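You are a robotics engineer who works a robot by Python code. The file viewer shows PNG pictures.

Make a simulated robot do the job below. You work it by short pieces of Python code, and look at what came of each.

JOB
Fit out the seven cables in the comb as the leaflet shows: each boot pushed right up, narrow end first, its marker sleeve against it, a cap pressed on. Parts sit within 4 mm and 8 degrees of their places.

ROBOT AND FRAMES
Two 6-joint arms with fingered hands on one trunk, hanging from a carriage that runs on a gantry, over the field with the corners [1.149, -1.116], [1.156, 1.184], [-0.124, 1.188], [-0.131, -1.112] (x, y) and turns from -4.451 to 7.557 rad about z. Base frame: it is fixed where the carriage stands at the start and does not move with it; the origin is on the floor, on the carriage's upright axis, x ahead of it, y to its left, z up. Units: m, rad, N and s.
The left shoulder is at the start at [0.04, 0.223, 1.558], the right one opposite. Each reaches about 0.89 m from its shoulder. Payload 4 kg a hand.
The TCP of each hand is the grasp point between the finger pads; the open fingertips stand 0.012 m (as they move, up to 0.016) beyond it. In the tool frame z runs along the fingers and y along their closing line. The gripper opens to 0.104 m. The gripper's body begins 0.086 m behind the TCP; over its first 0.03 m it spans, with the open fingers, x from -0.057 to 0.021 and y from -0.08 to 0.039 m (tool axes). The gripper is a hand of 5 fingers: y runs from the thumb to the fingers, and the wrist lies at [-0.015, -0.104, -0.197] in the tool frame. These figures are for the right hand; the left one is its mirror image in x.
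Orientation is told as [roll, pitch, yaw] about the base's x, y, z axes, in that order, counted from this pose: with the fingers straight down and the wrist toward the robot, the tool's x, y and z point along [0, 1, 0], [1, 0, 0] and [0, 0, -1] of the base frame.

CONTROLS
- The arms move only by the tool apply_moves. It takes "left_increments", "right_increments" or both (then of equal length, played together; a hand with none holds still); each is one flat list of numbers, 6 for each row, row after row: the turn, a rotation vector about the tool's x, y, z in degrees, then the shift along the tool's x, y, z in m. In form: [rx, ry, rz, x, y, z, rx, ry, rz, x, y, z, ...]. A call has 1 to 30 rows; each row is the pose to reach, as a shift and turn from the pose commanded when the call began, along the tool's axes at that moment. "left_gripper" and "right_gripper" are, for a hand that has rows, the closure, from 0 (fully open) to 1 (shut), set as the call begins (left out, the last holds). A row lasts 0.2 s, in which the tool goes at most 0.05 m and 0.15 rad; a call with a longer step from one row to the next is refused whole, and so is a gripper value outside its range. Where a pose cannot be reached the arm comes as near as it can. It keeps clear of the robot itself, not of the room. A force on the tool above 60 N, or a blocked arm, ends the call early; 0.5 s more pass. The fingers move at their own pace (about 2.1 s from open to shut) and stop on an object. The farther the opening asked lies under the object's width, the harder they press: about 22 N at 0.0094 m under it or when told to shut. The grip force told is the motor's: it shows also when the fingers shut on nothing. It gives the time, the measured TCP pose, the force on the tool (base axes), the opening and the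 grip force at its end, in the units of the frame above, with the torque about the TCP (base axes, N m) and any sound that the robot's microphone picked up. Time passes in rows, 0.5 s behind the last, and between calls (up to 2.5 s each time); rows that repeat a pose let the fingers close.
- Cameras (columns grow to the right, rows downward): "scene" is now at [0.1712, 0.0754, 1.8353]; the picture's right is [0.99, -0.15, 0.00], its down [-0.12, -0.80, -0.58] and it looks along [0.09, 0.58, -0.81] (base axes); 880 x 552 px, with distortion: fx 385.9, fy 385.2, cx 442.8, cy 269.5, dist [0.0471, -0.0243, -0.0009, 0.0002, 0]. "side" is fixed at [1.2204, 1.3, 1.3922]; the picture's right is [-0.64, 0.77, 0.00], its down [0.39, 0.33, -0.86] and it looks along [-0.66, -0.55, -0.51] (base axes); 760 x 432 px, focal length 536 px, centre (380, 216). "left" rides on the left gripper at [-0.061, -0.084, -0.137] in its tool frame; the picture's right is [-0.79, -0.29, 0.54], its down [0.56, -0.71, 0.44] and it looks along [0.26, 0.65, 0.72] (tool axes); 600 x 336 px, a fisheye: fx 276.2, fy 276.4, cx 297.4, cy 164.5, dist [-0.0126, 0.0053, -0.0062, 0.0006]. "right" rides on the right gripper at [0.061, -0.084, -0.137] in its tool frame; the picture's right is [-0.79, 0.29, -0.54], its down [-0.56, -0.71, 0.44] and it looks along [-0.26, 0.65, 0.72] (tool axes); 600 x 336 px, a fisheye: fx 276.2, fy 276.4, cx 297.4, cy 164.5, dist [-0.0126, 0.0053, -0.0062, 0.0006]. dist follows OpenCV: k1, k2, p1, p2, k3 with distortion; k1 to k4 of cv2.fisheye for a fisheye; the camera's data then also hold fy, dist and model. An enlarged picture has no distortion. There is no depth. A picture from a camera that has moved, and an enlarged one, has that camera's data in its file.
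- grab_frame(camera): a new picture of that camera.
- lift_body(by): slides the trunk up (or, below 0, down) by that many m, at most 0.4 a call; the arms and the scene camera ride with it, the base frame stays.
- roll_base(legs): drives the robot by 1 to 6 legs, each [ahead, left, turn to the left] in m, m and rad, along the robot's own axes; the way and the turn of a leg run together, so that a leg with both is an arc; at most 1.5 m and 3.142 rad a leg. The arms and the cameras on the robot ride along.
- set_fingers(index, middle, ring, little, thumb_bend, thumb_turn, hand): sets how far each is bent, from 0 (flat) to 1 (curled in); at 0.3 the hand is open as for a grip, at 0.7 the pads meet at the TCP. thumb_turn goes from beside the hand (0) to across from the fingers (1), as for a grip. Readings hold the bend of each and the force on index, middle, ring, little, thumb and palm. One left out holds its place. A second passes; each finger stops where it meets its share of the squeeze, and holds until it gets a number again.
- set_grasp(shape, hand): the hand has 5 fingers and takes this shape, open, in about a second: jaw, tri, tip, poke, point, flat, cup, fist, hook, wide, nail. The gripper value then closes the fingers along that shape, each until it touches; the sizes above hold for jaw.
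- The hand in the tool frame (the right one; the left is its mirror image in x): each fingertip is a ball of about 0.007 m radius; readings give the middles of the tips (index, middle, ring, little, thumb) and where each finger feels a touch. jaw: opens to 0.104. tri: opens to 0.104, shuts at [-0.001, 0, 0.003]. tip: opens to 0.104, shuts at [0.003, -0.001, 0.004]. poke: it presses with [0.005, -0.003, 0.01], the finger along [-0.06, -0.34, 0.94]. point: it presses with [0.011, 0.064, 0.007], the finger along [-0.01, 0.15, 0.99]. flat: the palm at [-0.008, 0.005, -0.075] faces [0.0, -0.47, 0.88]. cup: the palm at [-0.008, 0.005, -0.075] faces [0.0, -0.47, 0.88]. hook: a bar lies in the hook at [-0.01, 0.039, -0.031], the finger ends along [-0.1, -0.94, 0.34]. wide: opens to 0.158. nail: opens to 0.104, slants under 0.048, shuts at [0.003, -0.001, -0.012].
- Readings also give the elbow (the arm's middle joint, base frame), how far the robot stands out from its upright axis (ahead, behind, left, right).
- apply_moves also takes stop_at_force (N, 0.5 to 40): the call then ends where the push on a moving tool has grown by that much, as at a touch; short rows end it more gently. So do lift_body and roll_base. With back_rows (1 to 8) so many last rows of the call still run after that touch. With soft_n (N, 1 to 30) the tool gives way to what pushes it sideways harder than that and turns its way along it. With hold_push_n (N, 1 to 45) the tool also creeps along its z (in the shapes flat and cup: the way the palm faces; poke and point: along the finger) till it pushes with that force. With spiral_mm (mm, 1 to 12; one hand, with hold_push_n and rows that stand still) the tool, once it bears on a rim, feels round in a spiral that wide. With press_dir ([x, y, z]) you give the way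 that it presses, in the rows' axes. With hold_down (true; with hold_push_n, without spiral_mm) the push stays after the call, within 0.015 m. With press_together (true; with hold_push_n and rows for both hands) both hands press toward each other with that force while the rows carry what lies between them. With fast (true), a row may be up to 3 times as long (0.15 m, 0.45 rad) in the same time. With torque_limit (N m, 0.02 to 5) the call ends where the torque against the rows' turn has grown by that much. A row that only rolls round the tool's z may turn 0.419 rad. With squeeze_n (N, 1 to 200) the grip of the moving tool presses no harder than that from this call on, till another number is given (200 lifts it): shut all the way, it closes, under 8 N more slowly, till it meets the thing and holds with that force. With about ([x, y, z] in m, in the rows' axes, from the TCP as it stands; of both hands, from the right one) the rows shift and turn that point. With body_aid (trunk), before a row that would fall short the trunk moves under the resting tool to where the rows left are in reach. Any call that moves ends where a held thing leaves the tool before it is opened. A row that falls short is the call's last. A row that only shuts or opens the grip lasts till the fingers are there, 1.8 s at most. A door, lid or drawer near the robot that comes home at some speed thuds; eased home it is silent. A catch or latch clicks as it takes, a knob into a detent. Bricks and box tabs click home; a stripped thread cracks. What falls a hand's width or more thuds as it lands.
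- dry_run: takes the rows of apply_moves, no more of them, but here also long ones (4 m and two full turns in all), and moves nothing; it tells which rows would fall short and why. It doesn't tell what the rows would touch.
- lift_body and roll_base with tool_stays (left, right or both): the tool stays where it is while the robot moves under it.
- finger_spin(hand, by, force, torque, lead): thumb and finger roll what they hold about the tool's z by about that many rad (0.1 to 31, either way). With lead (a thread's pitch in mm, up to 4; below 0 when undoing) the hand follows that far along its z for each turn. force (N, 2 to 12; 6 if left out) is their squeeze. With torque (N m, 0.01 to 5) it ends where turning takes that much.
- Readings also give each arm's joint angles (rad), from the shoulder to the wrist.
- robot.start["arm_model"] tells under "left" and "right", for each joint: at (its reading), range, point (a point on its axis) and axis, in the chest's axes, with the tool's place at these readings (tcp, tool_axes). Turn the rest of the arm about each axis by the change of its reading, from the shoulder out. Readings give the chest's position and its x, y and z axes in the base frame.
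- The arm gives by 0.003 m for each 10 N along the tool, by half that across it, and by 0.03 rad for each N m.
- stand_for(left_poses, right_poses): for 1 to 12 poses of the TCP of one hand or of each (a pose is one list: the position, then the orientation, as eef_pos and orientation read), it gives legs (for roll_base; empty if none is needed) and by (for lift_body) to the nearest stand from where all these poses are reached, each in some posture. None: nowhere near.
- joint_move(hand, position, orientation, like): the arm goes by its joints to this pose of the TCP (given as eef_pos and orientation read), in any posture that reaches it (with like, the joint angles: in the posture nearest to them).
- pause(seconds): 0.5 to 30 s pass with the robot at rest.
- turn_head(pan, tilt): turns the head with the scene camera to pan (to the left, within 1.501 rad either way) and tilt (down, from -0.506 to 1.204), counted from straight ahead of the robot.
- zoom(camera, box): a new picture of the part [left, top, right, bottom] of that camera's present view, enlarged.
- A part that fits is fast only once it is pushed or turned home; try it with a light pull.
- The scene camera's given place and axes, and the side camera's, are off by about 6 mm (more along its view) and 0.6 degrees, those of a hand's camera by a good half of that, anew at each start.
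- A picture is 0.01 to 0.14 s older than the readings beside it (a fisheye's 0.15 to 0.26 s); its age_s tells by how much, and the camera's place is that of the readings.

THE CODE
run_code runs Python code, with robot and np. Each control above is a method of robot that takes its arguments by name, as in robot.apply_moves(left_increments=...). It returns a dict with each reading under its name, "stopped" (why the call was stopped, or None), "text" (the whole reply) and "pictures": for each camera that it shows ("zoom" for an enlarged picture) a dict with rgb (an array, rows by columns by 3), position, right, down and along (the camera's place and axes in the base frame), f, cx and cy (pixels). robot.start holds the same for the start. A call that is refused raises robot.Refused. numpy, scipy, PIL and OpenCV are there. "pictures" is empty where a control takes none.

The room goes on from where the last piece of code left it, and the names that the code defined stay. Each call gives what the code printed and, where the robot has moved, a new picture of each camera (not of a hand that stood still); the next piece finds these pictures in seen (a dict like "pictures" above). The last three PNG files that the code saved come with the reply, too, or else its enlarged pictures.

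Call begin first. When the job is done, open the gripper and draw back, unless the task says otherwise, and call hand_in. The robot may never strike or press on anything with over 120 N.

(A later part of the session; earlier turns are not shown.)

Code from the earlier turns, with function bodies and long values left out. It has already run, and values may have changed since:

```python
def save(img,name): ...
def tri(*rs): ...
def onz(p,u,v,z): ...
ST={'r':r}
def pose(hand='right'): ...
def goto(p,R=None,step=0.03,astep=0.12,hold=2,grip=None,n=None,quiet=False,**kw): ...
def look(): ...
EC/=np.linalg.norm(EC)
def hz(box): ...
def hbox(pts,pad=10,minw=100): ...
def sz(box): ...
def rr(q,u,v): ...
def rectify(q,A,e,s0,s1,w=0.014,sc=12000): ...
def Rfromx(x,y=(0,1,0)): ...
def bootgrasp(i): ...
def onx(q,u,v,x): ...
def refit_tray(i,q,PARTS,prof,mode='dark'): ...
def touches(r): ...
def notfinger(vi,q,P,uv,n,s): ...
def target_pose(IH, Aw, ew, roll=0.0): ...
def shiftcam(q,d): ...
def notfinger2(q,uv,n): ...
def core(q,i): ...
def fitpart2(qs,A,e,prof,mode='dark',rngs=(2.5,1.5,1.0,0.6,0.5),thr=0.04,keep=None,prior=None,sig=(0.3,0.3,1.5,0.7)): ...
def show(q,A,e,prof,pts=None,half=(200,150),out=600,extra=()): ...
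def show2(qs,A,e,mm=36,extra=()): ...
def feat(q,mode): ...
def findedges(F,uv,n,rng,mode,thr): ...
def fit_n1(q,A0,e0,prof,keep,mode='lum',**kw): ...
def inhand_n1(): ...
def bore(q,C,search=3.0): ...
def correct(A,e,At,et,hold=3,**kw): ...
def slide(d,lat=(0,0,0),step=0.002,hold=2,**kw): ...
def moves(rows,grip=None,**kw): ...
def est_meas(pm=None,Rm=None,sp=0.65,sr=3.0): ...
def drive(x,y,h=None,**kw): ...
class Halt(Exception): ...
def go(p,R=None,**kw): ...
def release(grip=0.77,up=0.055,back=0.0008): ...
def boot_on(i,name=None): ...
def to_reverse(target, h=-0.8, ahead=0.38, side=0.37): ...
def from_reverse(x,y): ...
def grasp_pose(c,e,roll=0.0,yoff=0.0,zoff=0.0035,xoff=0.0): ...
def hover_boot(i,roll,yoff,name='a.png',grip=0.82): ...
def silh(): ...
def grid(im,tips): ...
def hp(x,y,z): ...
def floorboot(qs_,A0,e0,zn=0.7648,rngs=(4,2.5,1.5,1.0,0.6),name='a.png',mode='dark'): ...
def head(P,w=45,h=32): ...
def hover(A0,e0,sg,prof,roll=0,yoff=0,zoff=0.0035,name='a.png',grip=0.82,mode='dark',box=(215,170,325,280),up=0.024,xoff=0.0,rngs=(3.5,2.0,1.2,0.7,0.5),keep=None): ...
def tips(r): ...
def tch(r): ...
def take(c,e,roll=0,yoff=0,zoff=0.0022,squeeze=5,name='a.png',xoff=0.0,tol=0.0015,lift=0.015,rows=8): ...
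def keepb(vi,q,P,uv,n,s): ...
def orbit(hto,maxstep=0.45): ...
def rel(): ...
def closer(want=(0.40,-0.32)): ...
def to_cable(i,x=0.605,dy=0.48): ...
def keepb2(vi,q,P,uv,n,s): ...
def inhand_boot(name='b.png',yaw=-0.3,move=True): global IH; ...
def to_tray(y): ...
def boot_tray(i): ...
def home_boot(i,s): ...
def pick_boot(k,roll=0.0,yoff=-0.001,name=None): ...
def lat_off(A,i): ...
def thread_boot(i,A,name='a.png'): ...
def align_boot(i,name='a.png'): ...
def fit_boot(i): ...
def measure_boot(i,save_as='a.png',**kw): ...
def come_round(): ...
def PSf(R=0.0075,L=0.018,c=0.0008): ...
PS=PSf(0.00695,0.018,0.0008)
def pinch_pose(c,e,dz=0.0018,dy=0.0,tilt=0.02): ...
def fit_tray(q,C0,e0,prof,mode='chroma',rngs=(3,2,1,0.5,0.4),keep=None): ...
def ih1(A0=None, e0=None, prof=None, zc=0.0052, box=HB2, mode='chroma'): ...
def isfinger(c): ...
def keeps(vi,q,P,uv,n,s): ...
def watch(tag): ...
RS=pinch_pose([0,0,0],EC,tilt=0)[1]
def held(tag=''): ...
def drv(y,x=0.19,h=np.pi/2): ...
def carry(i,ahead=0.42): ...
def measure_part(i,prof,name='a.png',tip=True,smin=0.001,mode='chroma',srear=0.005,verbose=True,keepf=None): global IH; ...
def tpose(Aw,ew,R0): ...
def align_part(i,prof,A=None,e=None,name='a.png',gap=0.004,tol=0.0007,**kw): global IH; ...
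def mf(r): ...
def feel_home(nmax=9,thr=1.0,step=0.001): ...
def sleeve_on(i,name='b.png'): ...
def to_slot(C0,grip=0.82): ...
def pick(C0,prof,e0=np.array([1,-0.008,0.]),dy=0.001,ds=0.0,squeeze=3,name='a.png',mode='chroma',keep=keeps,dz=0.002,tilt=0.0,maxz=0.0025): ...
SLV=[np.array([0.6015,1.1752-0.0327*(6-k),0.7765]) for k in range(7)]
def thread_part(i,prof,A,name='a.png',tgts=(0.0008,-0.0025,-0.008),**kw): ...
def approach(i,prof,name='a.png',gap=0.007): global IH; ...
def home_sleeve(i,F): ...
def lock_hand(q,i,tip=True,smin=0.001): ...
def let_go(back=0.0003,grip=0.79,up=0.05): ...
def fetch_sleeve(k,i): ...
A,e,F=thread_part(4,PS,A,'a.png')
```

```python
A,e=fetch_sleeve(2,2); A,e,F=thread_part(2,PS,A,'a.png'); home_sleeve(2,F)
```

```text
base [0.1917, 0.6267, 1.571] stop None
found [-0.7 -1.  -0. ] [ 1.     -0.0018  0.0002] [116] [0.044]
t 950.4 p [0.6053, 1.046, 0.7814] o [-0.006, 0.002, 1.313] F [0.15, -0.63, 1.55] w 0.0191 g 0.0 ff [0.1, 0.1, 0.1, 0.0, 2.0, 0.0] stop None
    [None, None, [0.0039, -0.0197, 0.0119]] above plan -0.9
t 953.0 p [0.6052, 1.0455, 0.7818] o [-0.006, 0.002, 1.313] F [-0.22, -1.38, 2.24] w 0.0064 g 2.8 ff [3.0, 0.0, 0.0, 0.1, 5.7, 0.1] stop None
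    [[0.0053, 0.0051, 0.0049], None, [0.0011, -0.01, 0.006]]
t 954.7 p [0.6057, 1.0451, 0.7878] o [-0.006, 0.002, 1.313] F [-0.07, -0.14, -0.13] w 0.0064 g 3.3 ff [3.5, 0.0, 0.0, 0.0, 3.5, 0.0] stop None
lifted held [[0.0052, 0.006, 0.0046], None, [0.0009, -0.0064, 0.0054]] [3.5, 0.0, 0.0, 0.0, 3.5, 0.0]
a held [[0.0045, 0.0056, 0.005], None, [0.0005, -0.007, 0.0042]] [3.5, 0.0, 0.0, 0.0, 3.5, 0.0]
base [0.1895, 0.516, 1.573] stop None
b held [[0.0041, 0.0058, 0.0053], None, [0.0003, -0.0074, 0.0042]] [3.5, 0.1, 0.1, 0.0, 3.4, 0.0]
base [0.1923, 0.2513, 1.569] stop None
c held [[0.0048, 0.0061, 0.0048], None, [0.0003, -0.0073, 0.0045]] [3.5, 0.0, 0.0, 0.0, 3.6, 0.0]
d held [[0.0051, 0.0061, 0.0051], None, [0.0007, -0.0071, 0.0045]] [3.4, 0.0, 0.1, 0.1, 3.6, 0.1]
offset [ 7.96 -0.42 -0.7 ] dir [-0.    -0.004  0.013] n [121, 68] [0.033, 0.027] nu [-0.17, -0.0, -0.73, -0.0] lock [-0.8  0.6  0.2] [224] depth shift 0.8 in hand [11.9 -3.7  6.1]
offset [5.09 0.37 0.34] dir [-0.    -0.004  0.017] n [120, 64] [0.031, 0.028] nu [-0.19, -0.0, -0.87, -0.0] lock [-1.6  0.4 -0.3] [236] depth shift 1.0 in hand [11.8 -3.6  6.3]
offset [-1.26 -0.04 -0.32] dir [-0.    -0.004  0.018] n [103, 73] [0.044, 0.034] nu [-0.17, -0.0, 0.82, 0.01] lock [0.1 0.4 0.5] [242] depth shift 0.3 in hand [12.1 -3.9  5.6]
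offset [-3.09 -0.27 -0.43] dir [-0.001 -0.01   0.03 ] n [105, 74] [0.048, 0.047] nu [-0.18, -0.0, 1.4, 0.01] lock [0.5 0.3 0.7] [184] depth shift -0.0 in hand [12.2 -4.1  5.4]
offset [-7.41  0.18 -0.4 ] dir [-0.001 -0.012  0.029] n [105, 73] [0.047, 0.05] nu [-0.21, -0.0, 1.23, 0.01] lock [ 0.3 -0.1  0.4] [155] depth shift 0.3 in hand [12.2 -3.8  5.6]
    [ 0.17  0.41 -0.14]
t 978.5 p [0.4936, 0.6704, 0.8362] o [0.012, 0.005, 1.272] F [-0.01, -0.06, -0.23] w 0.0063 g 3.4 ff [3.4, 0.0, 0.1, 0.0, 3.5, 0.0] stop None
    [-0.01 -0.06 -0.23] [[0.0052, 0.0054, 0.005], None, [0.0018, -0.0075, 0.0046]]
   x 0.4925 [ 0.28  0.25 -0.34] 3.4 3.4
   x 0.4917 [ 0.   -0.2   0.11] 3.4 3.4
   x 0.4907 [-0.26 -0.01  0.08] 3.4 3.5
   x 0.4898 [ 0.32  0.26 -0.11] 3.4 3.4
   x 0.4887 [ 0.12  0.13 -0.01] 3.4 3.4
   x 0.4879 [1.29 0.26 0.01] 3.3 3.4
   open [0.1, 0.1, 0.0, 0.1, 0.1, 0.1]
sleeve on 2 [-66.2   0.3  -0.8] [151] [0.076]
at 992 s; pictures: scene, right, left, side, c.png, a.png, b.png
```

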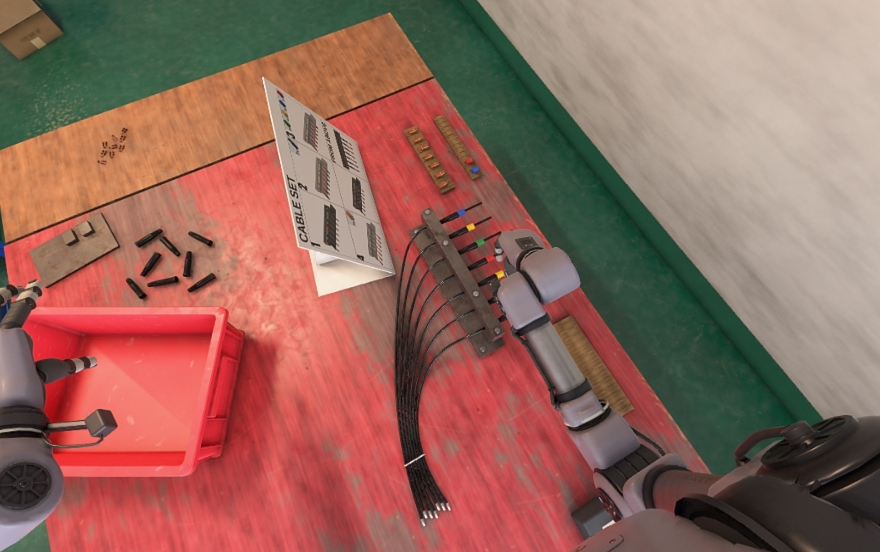

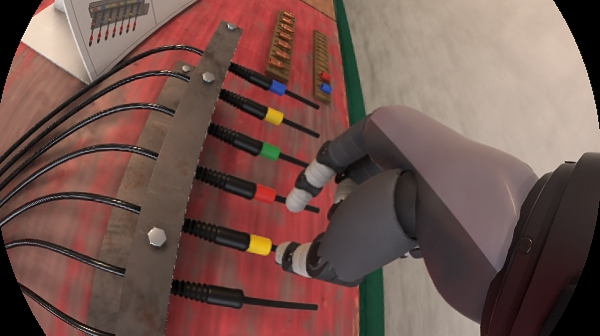

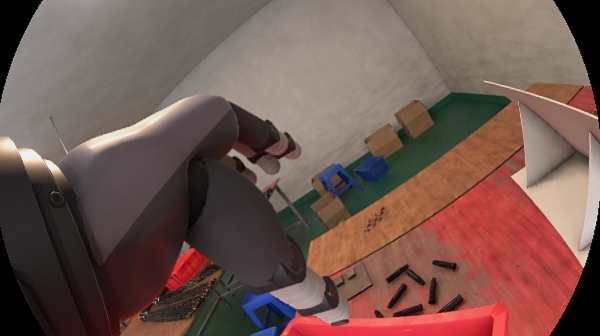

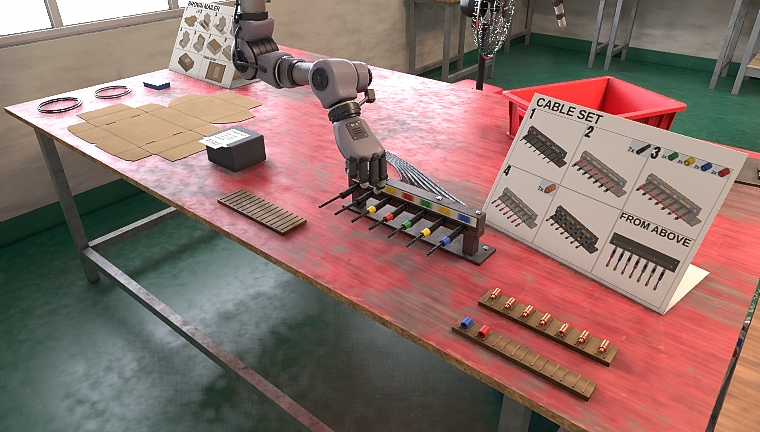

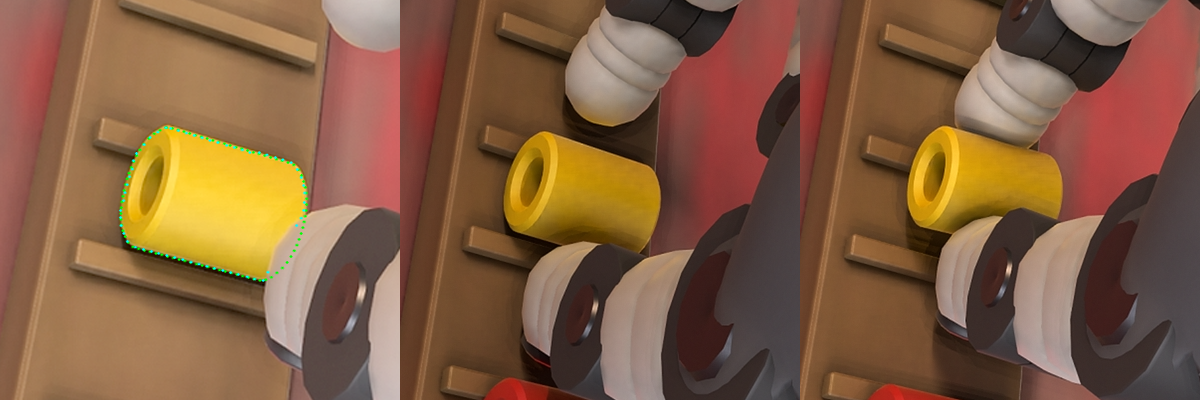

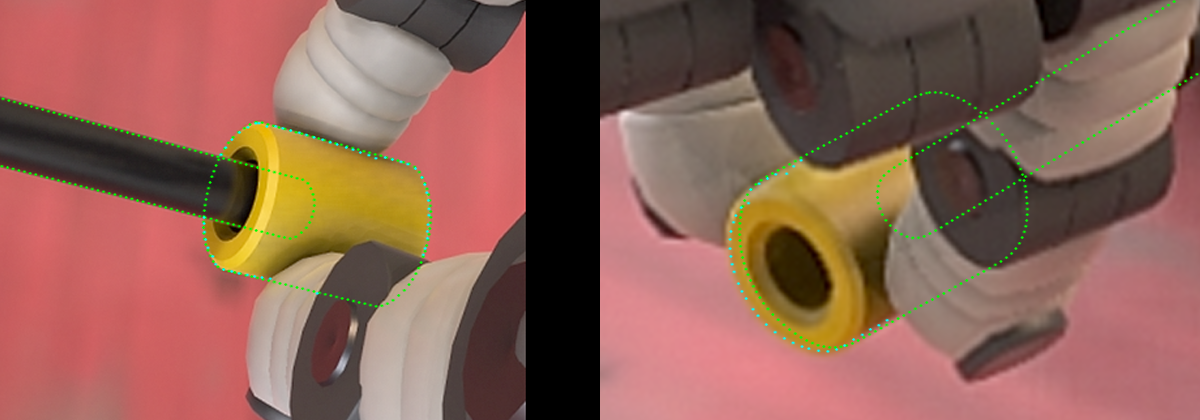

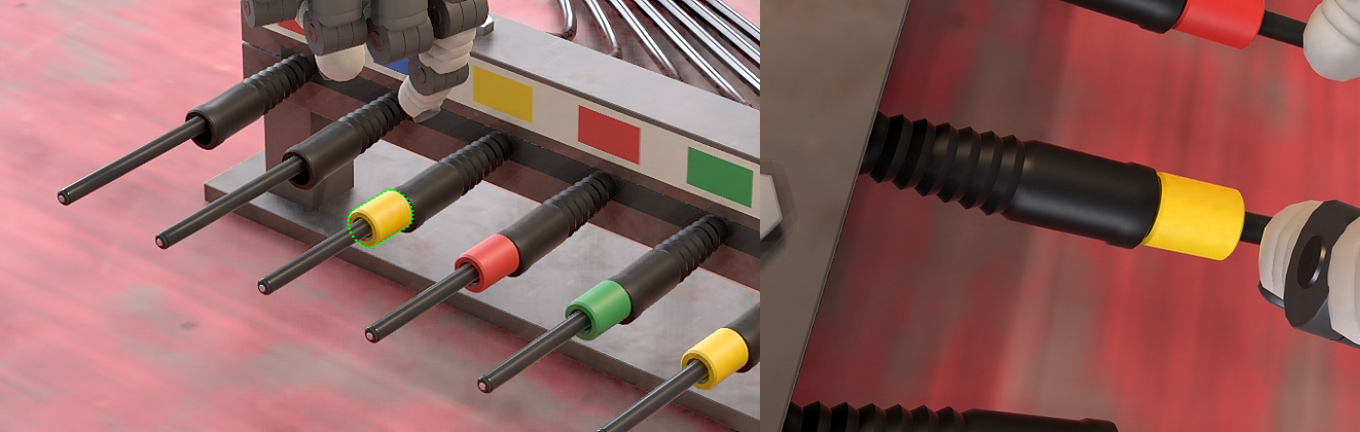

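```python
A,e=fetch_sleeve(1,0); A,e,F=thread_part(0,PS,A,'a.png'); home_sleeve(0,F)
```

```text
base [0.185, 0.5985, 1.567] stop None
found [-0.1 -2.2 -0. ] [ 1.     -0.002   0.0001] [113] [0.018]
t 1002.1 p [0.6058, 1.0111, 0.7824] o [0.003, -0.005, 1.311] F [-0.19, -0.33, 1.84] w 0.0192 g 0.0 ff [1.2, 0.1, 0.1, 0.0, 1.0, 0.0] stop None
    [[0.0117, 0.0161, 0.0113], None, [0.0042, -0.0204, 0.0111]] above plan -0.8
t 1004.3 p [0.6058, 1.0109, 0.7825] o [0.003, -0.003, 1.311] F [-0.35, -0.3, 2.41] w 0.0097 g 2.0 ff [2.7, 0.0, 0.0, 0.0, 5.8, 0.0] stop None
    [[0.0051, 0.0045, 0.0055], None, [0.0021, -0.0116, 0.0062]]
t 1006.0 p [0.6046, 1.0113, 0.7864] o [0.003, -0.003, 1.311] F [0.0, -0.06, 0.08] w 0.0086 g 3.2 ff [2.7, 0.0, 0.0, 0.1, 2.8, 0.0] stop None
lifted held [[0.0049, 0.0053, 0.0045], None, [0.0024, -0.0084, 0.004]] [2.7, 0.0, 0.0, 0.1, 2.8, 0.0]
a held [[0.0057, 0.0058, 0.0052], None, [0.0014, -0.0086, 0.0038]] [2.7, 0.1, 0.1, 0.1, 2.7, 0.1]
base [0.1868, 0.5201, 1.573] stop None
b held [[0.0049, 0.0043, 0.0049], None, [0.002, -0.0078, 0.0042]] [2.8, 0.1, 0.0, 0.1, 2.8, 0.0]
base [0.1914, 0.1626, 1.573] stop None
c held [[0.0052, 0.0046, 0.0044], None, [0.0022, -0.0081, 0.0039]] [2.7, 0.0, 0.0, 0.1, 2.9, 0.0]
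d held [[0.0049, 0.0049, 0.005], None, [0.0019, -0.0078, 0.0038]] [2.8, 0.0, 0.0, 0.0, 2.8, 0.0]
offset [ 7.22  1.62 -0.67] dir [-0.001  0.05   0.005] n [121, 64] [0.03, 0.024] nu [-0.11, -0.0, -0.67, -0.0] lock [ 0.4 -1.4  0. ] [226] depth shift 0.6 in hand [11.9 -4.3  5.9]
offset [ 5.02 -0.45 -0.54] dir [ 0.     0.002 -0.002] n [119, 61] [0.027, 0.021] nu [-0.09, -0.0, -1.34, -0.01] lock [-0.5 -0.6 -0.1] [237] depth shift 1.1 in hand [11.7 -4.   6.4]
offset [ 0.27 -0.38 -0.25] dir [-0.     0.006 -0.007] n [106, 63] [0.044, 0.026] nu [-0.13, -0.0, -0.67, -0.0] lock [ 0.  -0.7  0.2] [240] depth shift 0.9 in hand [11.8 -4.2  6.1]
offset [-3.68  0.4  -0.05] dir [-0.001 -0.047  0.013] n [104, 67] [0.045, 0.029] nu [-0.12, -0.0, 0.1, 0.0] lock [ 0.2 -0.9  0.2] [184] depth shift 0.6 in hand [12.6 -4.   6. ]
offset [-7.19  0.81 -0.21] dir [-0.001 -0.04   0.013] n [105, 66] [0.041, 0.03] nu [-0.16, -0.0, 0.15, 0.0] lock [-0.  -1.3 -0.1] [155] depth shift 1.1 in hand [12.3 -3.8  6.5]
    [ 0.07  0.56 -0.58]
t 1031.0 p [0.4914, 0.578, 0.8344] o [0.029, 0.011, 1.283] F [-0.18, 0.11, -0.04] w 0.0098 g 3.7 ff [2.7, 0.0, 0.1, 0.1, 2.8, 0.1] stop None
    [-0.18  0.11 -0.04] [[0.0052, 0.0052, 0.0057], None, [0.002, -0.0071, 0.0051]]
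   x 0.4914 [ 0.15  0.22 -0.26] 2.9 3.1
   x 0.4904 [ 0.02  0.77 -0.64] 3.1 2.9
   x 0.4893 [-0.11  0.19 -0.17] 3.0 3.0
   x 0.4883 [ 0.66  0.19 -0.32] 3.1 2.9
   x 0.4875 [ 2.01 -0.05 -0.27] 3.0 2.7
   open [0.0, 0.0, 0.0, 0.0, 0.0, 0.0]
sleeve on 0 [-67.    0.4  -1.2] [145] [0.102]
at 1043 s; pictures: scene, right, left, side, c.png, a.png, b.png
```

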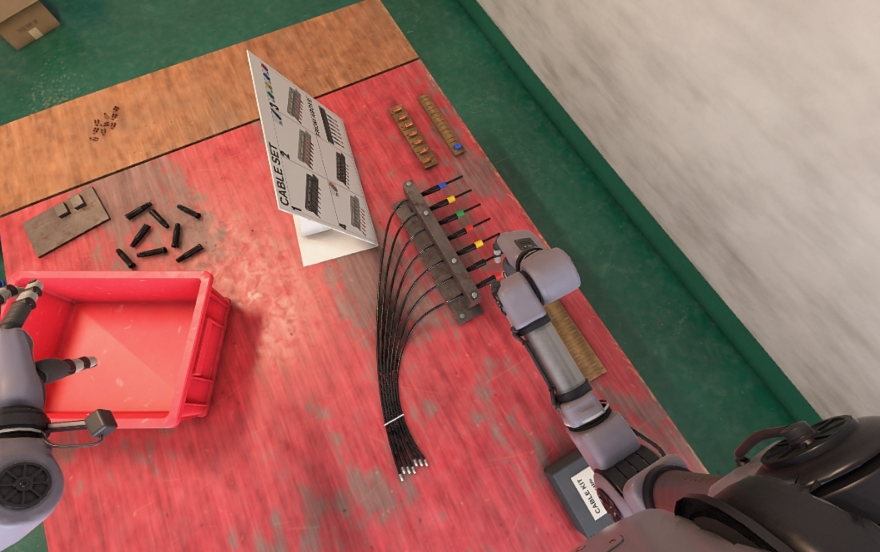

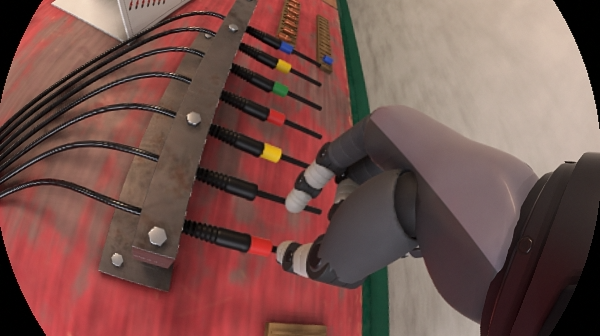

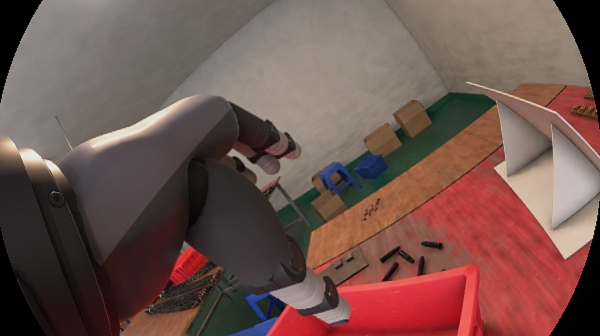

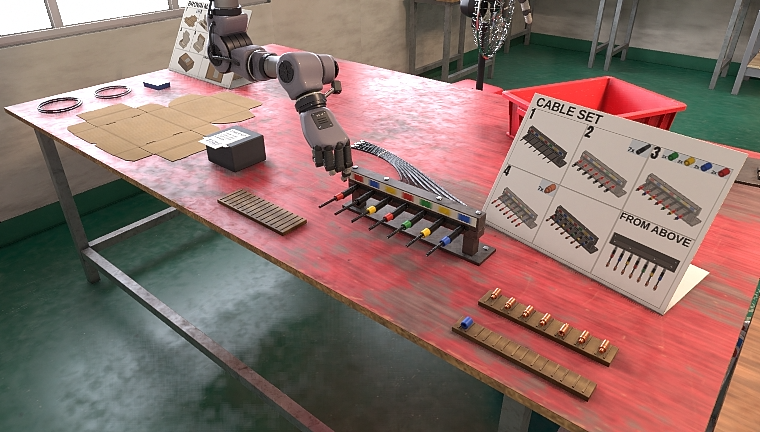

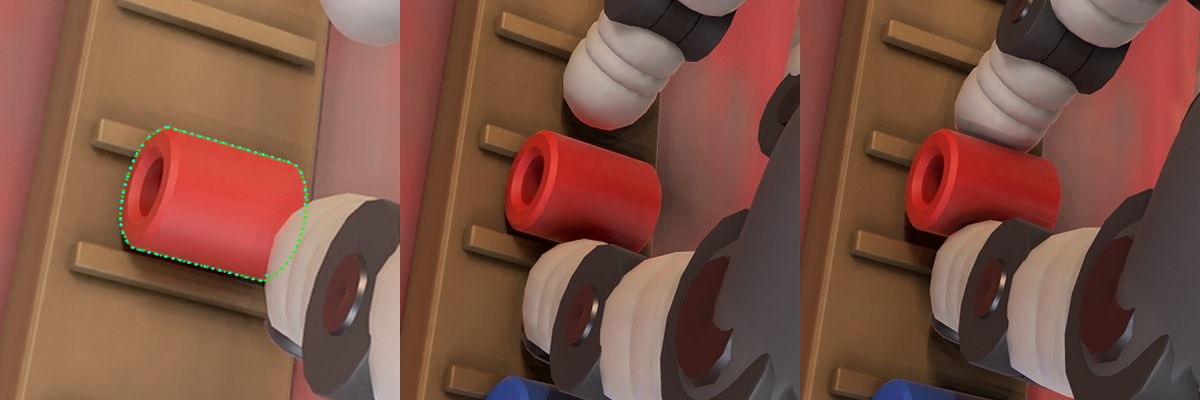

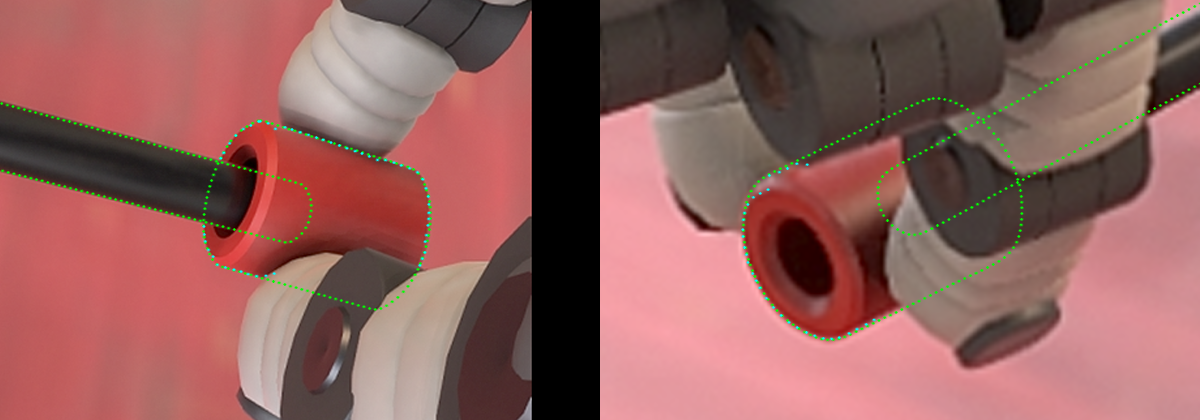

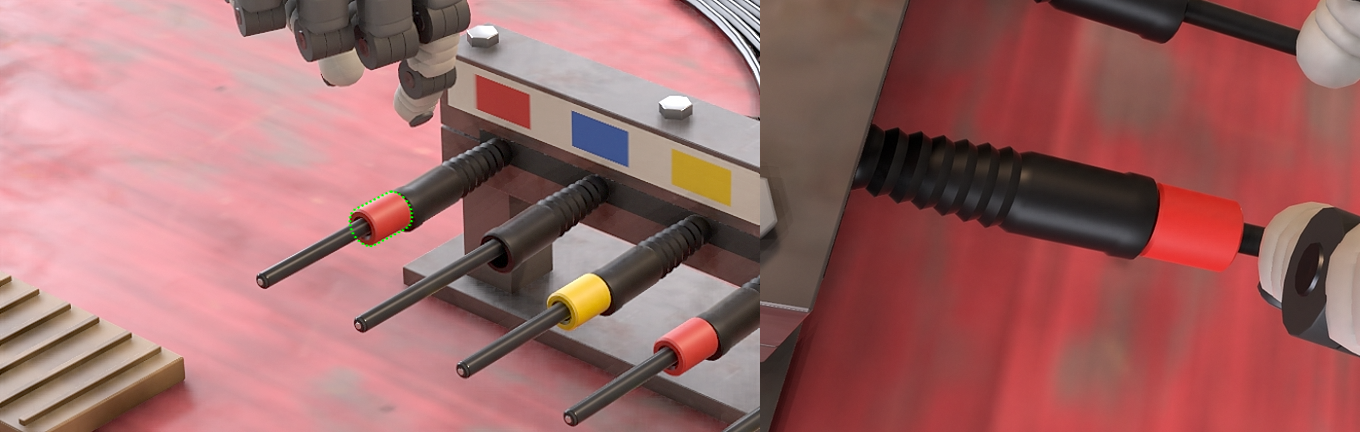

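```python
SLV[0]=SLV[0]+[0,-0.0015,0]
to_slot(SLV[0]); pick(SLV[0],PS,name='c.png',dy=0.0018,tilt=-0.02)
t=tch(ST['r'])
if (t[0][2]+t[2][2])/2>0.0055: raise Halt('shallow grip')
go(pose()[0]+[0,0,0.010],step=0.005,hold=0,quiet=True)
carry(1); A,e=approach(1,PS)
A,e,F=thread_part(1,PS,A,'a.png'); home_sleeve(1,F)
```

```text
base [0.1935, 0.5566, 1.572] stop None
found [-1.   0.2  0. ] [ 1.     -0.0034  0.0001] [128] [0.016]
t 1053.8 p [0.604, 0.9807, 0.7833] o [-0.003, 0.019, 1.314] F [-0.31, -0.54, 3.08] w 0.0188 g 0.0 ff [3.4, 0.0, 0.1, 0.0, 0.4, 0.1] stop None
    [[0.0113, 0.0147, 0.0116], None, [0.0018, -0.01, 0.004]] above plan -0.6
t 1057.0 p [0.604, 0.9808, 0.7838] o [-0.004, 0.021, 1.313] F [-0.3, 0.34, 2.28] w 0.0066 g 2.8 ff [4.9, 0.1, 0.0, 0.0, 4.0, 0.0] stop None
    [[0.006, 0.0032, 0.0068], None, [0.0015, -0.0116, 0.0046]]
t 1058.7 p [0.6043, 0.9789, 0.7869] o [-0.005, 0.021, 1.313] F [0.05, -0.05, -0.31] w 0.0059 g 2.9 ff [3.8, 0.0, 0.0, 0.0, 3.6, 0.0] stop None
lifted held [[0.005, 0.002, 0.0055], None, [0.0016, -0.0108, 0.0042]] [3.8, 0.0, 0.0, 0.0, 3.6, 0.0]
a held [[0.0047, 0.0015, 0.0067], None, [0.0016, -0.011, 0.0041]] [3.7, 0.1, 0.0, 0.0, 3.7, 0.1]
base [0.189, 0.5126, 1.573] stop None
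b held [[0.005, 0.0028, 0.0061], None, [0.0024, -0.011, 0.0046]] [3.6, 0.0, 0.0, 0.0, 3.7, 0.1]
base [0.1893, 0.2076, 1.572] stop None
c held [[0.0053, 0.0025, 0.0064], None, [0.0019, -0.0103, 0.0048]] [3.6, 0.1, 0.1, 0.0, 3.8, 0.1]
d held [[0.0054, 0.0013, 0.0056], None, [0.002, -0.0108, 0.0041]] [3.7, 0.1, 0.0, 0.1, 3.6, 0.0]
offset [ 7.76  0.86 -0.24] dir [-0.    -0.001 -0.005] n [98, 66] [0.026, 0.017] nu [-0.09, -0.0, -0.62, -0.0] lock [-0.4 -0.5 -0. ] [218] depth shift 1.0 in hand [11.4 -7.2  6.2]
offset [ 4.77 -0.04 -0.28] dir [-0.    -0.003 -0.002] n [99, 66] [0.027, 0.018] nu [-0.09, -0.0, -0.74, -0.0] lock [-1.  -0.4 -0.2] [234] depth shift 1.3 in hand [11.4 -7.   6.4]
offset [ 0.28 -0.21 -0.13] dir [-0.     0.001 -0.018] n [81, 65] [0.032, 0.018] nu [-0.13, -0.0, -0.65, -0.0] lock [-0.7 -0.2 -0. ] [221] depth shift 0.9 in hand [11.4 -7.2  6.1]
offset [-2.34 -0.22 -0.19] dir [-0.     0.005 -0.015] n [81, 65] [0.033, 0.022] nu [-0.12, -0.0, -0.28, -0.0] lock [-0.7 -0.2 -0. ] [185] depth shift 1.0 in hand [11.4 -7.2  6.1]
offset [-8.18 -0.11 -0.21] dir [-0.     0.001 -0.013] n [81, 68] [0.03, 0.025] nu [-0.12, -0.0, 0.07, 0.0] lock [-0.5 -0.3  0.1] [154] depth shift 1.2 in hand [11.4 -7.1  6.3]
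    [-0.02  0.17  0.02]
t 1082.2 p [0.4939, 0.6282, 0.8351] o [0.019, 0.006, 1.305] F [0.38, 0.03, 0.03] w 0.0059 g 2.7 ff [3.4, 0.0, 0.0, 0.1, 3.6, 0.0] stop None
    [0.38 0.03 0.03] [[0.0053, 0.0013, 0.0053], None, [0.0016, -0.011, 0.0041]]
   x 0.4923 [ 0.11 -0.41 -0.18] 3.4 3.7
   x 0.4913 [-0.21  0.01  0.17] 3.5 3.6
   x 0.4905 [-0.15  0.02 -0.09] 3.4 3.5
   x 0.4894 [0.33 0.26 0.1 ] 3.4 3.6
   x 0.4886 [ 2.02 -0.1   0.32] 3.5 3.6
   open [0.0, 0.0, 0.1, 0.0, 0.0, 0.0]
sleeve on 1 [-66.3   0.3  -0.8] [149] [0.057]
at 1094 s; pictures: scene, right, left, side, c.png, a.png, b.png
```

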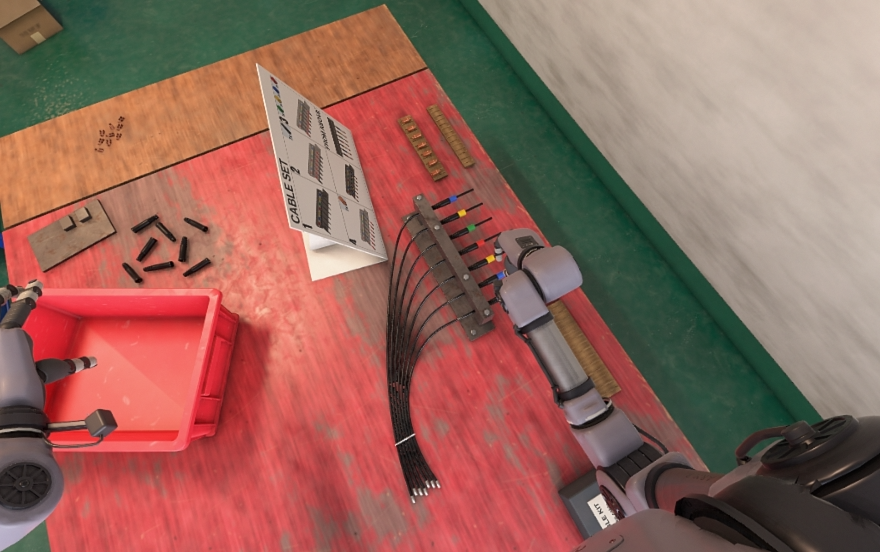

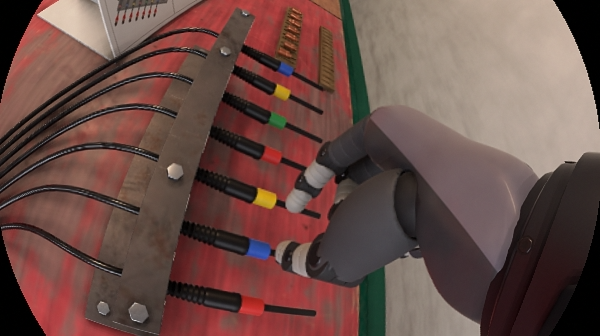

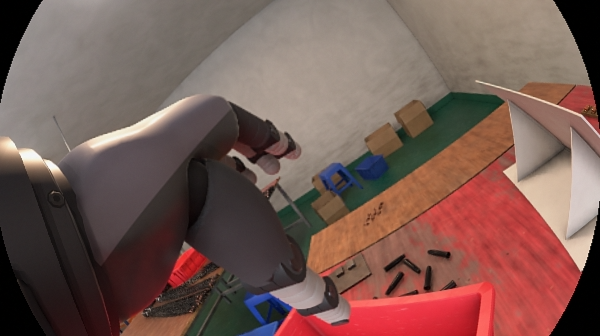

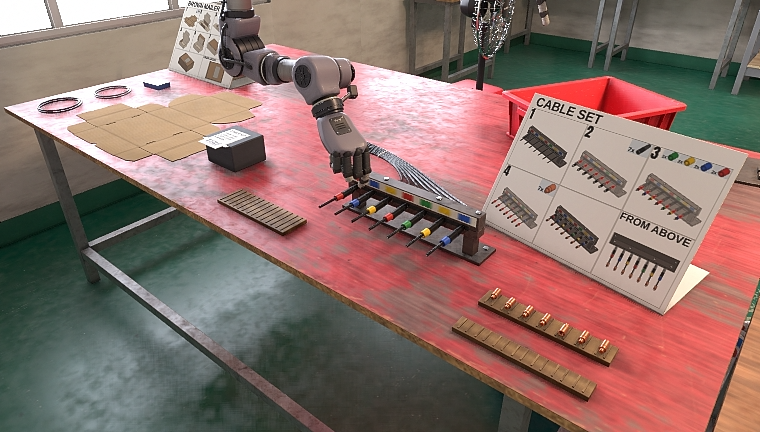

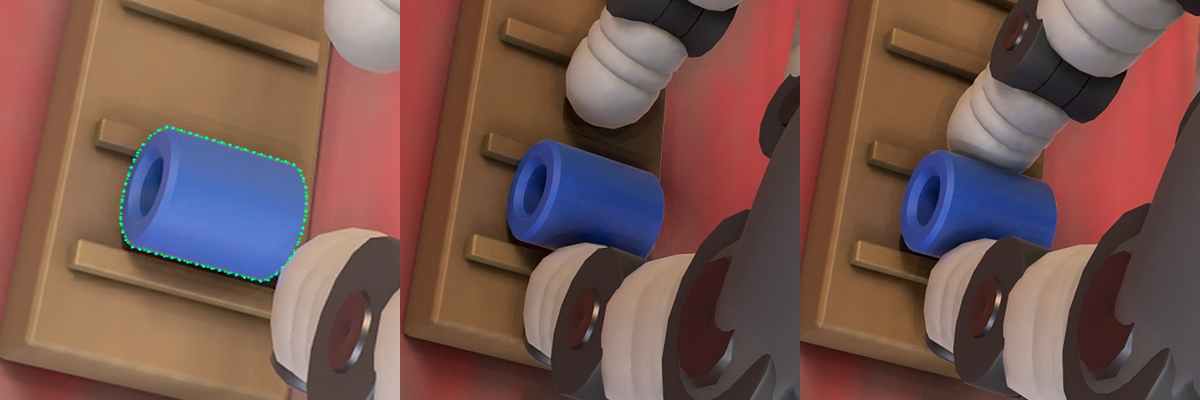

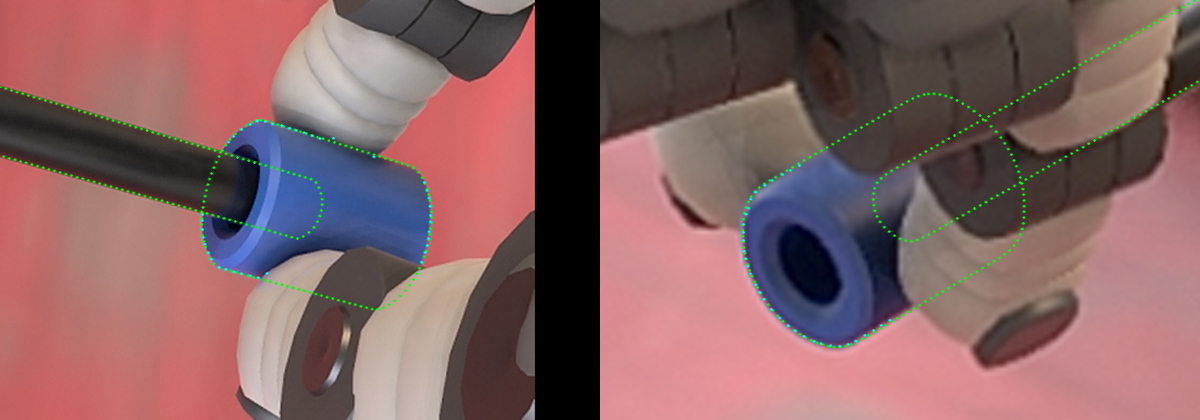

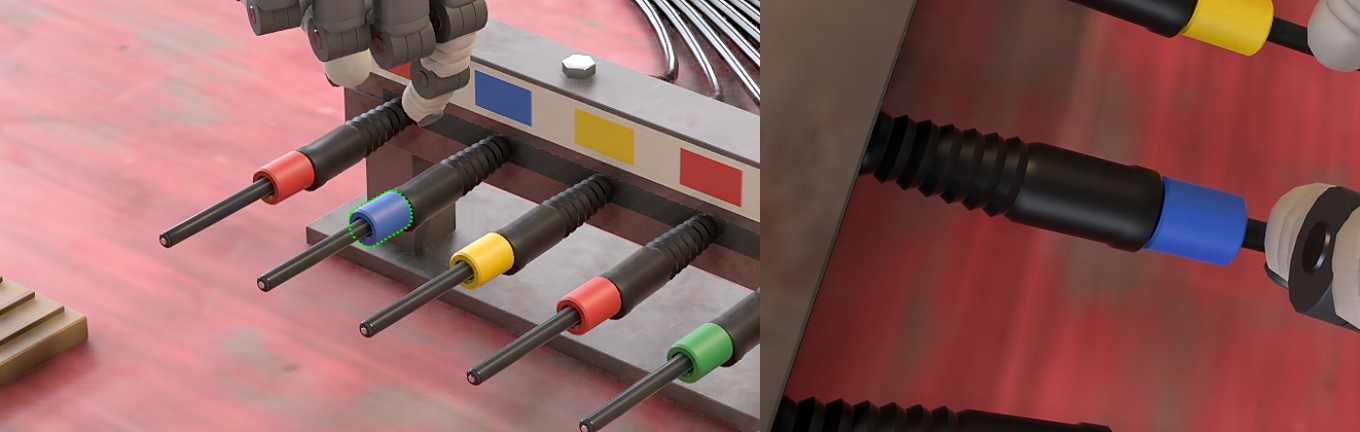

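```python
CAP=[np.array([0.507,1.1752-0.0327*(6-k),0.776]) for k in range(7)]
to_slot(CAP[6])
go([0.53,1.175,0.835],RS,hold=3,quiet=True); look(); go([0.53,1.175,0.83],RS,hold=3); print(ST['r']['right_elbow'])
qh1=hz(hbox([CAP[6]+[-0.02,0.012,0],CAP[6]+[0.02,0.012,0],CAP[5]+[-0.02,-0.012,0],CAP[5]+[0.02,-0.012,0]],pad=3)); save(qh1['rgb'],'a.png')
go([0.58,1.19,0.825],RS,hold=3,quiet=True); look(); go([0.58,1.19,0.822],RS,hold=3)
qh2=hz(hbox([CAP[6]+[-0.02,0.012,0],CAP[6]+[0.02,0.012,0],CAP[5]+[-0.02,-0.012,0],CAP[5]+[0.02,-0.012,0]],pad=3)); save(qh2['rgb'],'b.png')
save(sz([600,115,735,215])['rgb'][:,:] if False else sz([490,165,580,240])['rgb'],'c.png')
```

```text
base [0.1901, 0.7555, 1.564] stop None
t 1101.6 p [0.5298, 1.1759, 0.8302] o [0.002, 0.002, 1.314] F [0.0, 0.0, 0.29] w 0.0184 g 0.0 ff [0.0, 0.1, 0.0, 0.1, 0.1, 0.0] stop None
[0.454, 0.7611, 1.0659]
t 1103.5 p [0.579, 1.1898, 0.8226] o [0.002, 0.002, 1.314] F [-0.02, 0.24, 0.32] w 0.0184 g 0.0 ff [0.1, 0.1, 0.1, 0.0, 0.0, 0.0] stop None
at 1104 s; pictures: scene, right, left, side, a.png, b.png, c.png
```

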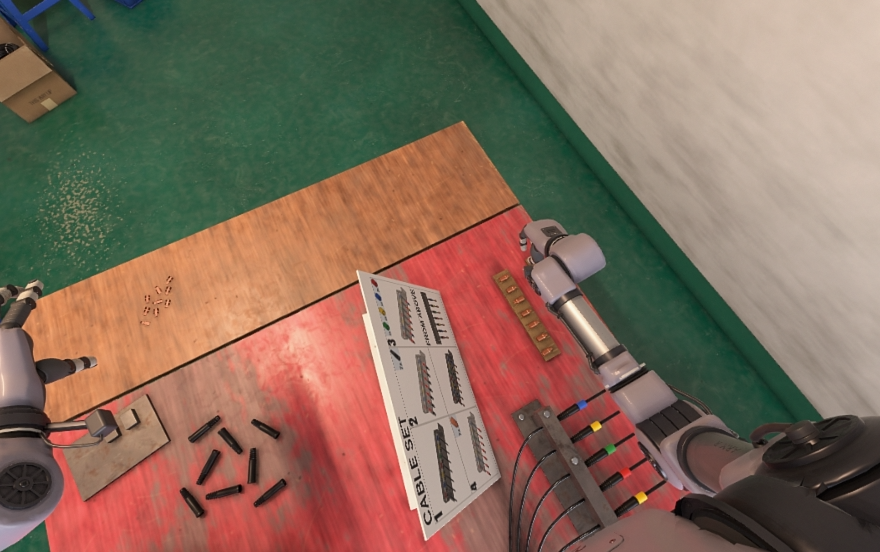

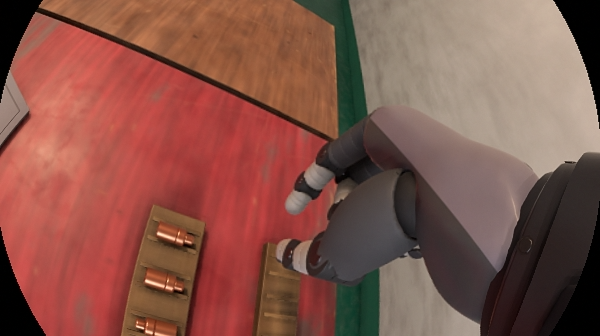

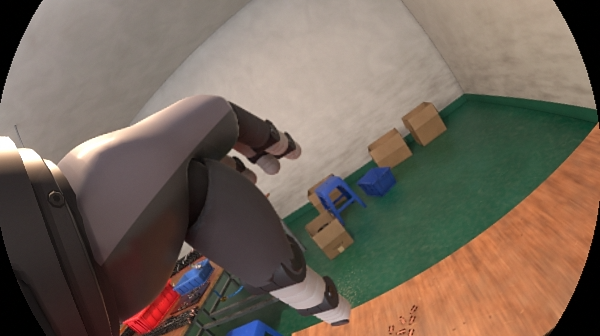

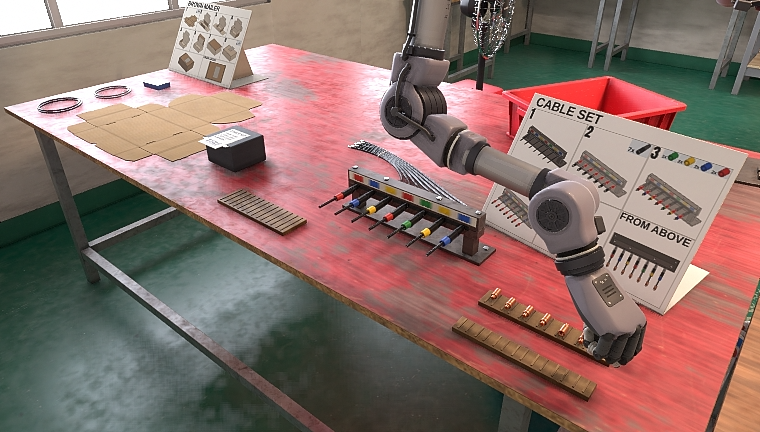

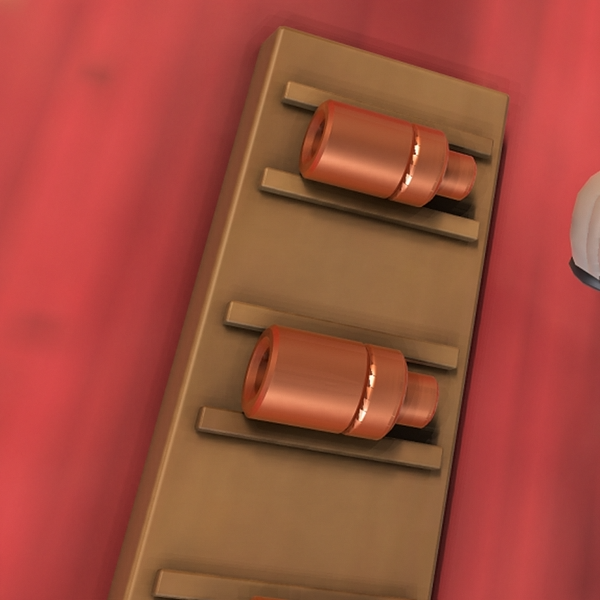

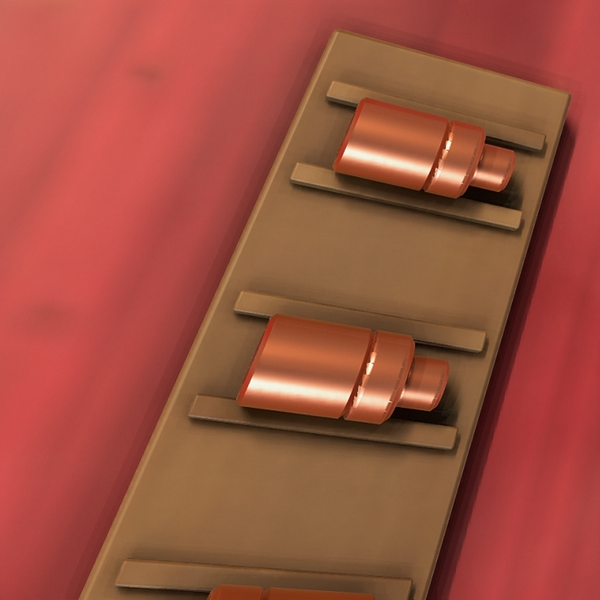

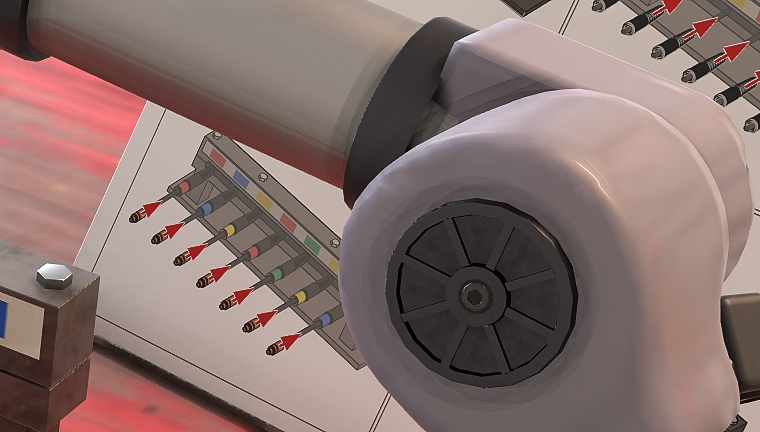

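```python
def PKf(R=0.0062,Lb=0.0205,r=0.0036,L=0.026,g=0.015):
    return np.array([[0,R-0.0007],[0.0007,R],[g-0.0007,R],[g,R-0.0006],[g+0.0007,R],[Lb-0.0008,R],[Lb,R-0.0008],[Lb+0.00001,r],[L-0.0005,r],[L,r-0.0005]])
PK=PKf(); ims=[]
for (u1,u2) in [((372,153),(412,148)),((325,382),(327,370))]:
    C,res=tri(rr(qh1,*u1),rr(qh2,*u2)); print(C,res)
    for q in (qh1,qh2):
        C0=C.copy(); C0[2]=0.776; C0=onz(q,*(u1 if q is qh1 else u2),0.776)+[0.003,0,0]
        A0=C0-np.array([0.013,0,0]); e0=np.array([1,0,0.])
        A,e,info=fitpart2([q],A0,e0,PK,mode='chroma',rngs=(2,1,0.5,0.4),sig=(0.6,0.01,0.1,1.5),prior=lambda A,e:np.r_[(A-A0)/[0.005,0.005,0.0001],(e-e0)/[.1,.1,.002]])
        print('  ',A,e,info['n'],info['med'],info['nu'])
        if u1[0]==325: ims.append(rectify(q,A,e,-0.005,0.032,w=0.011,sc=24000))
save(np.vstack(ims),'a.png')
```

```text
[0.509  1.1761 0.7736] [0.0005119975723362695, 0.0005119975723361379]
   [0.4985 1.1759 0.776 ] [ 1.     -0.0066  0.0001] [148] [0.03] [[-0.22, 0.0, 0.0, 0.0]]
   [0.4989 1.1749 0.776 ] [ 1.     -0.0054 -0.    ] [151] [0.039] [[-0.22, 0.0, -0.0, -0.14]]
[0.5082 1.1423 0.7765] [0.0005606149331848985, 0.0005606149331844414]
   [0.4983 1.1429 0.776 ] [ 1.     -0.0058  0.0002] [166] [0.036] [[-0.26, 0.0, 0.0, 0.02]]
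   [0.4987 1.142  0.776 ] [ 1.     -0.0075 -0.    ] [177] [0.041] [[-0.24, 0.0, 0.0, -0.14]]
at 1104 s; pictures: a.png
```

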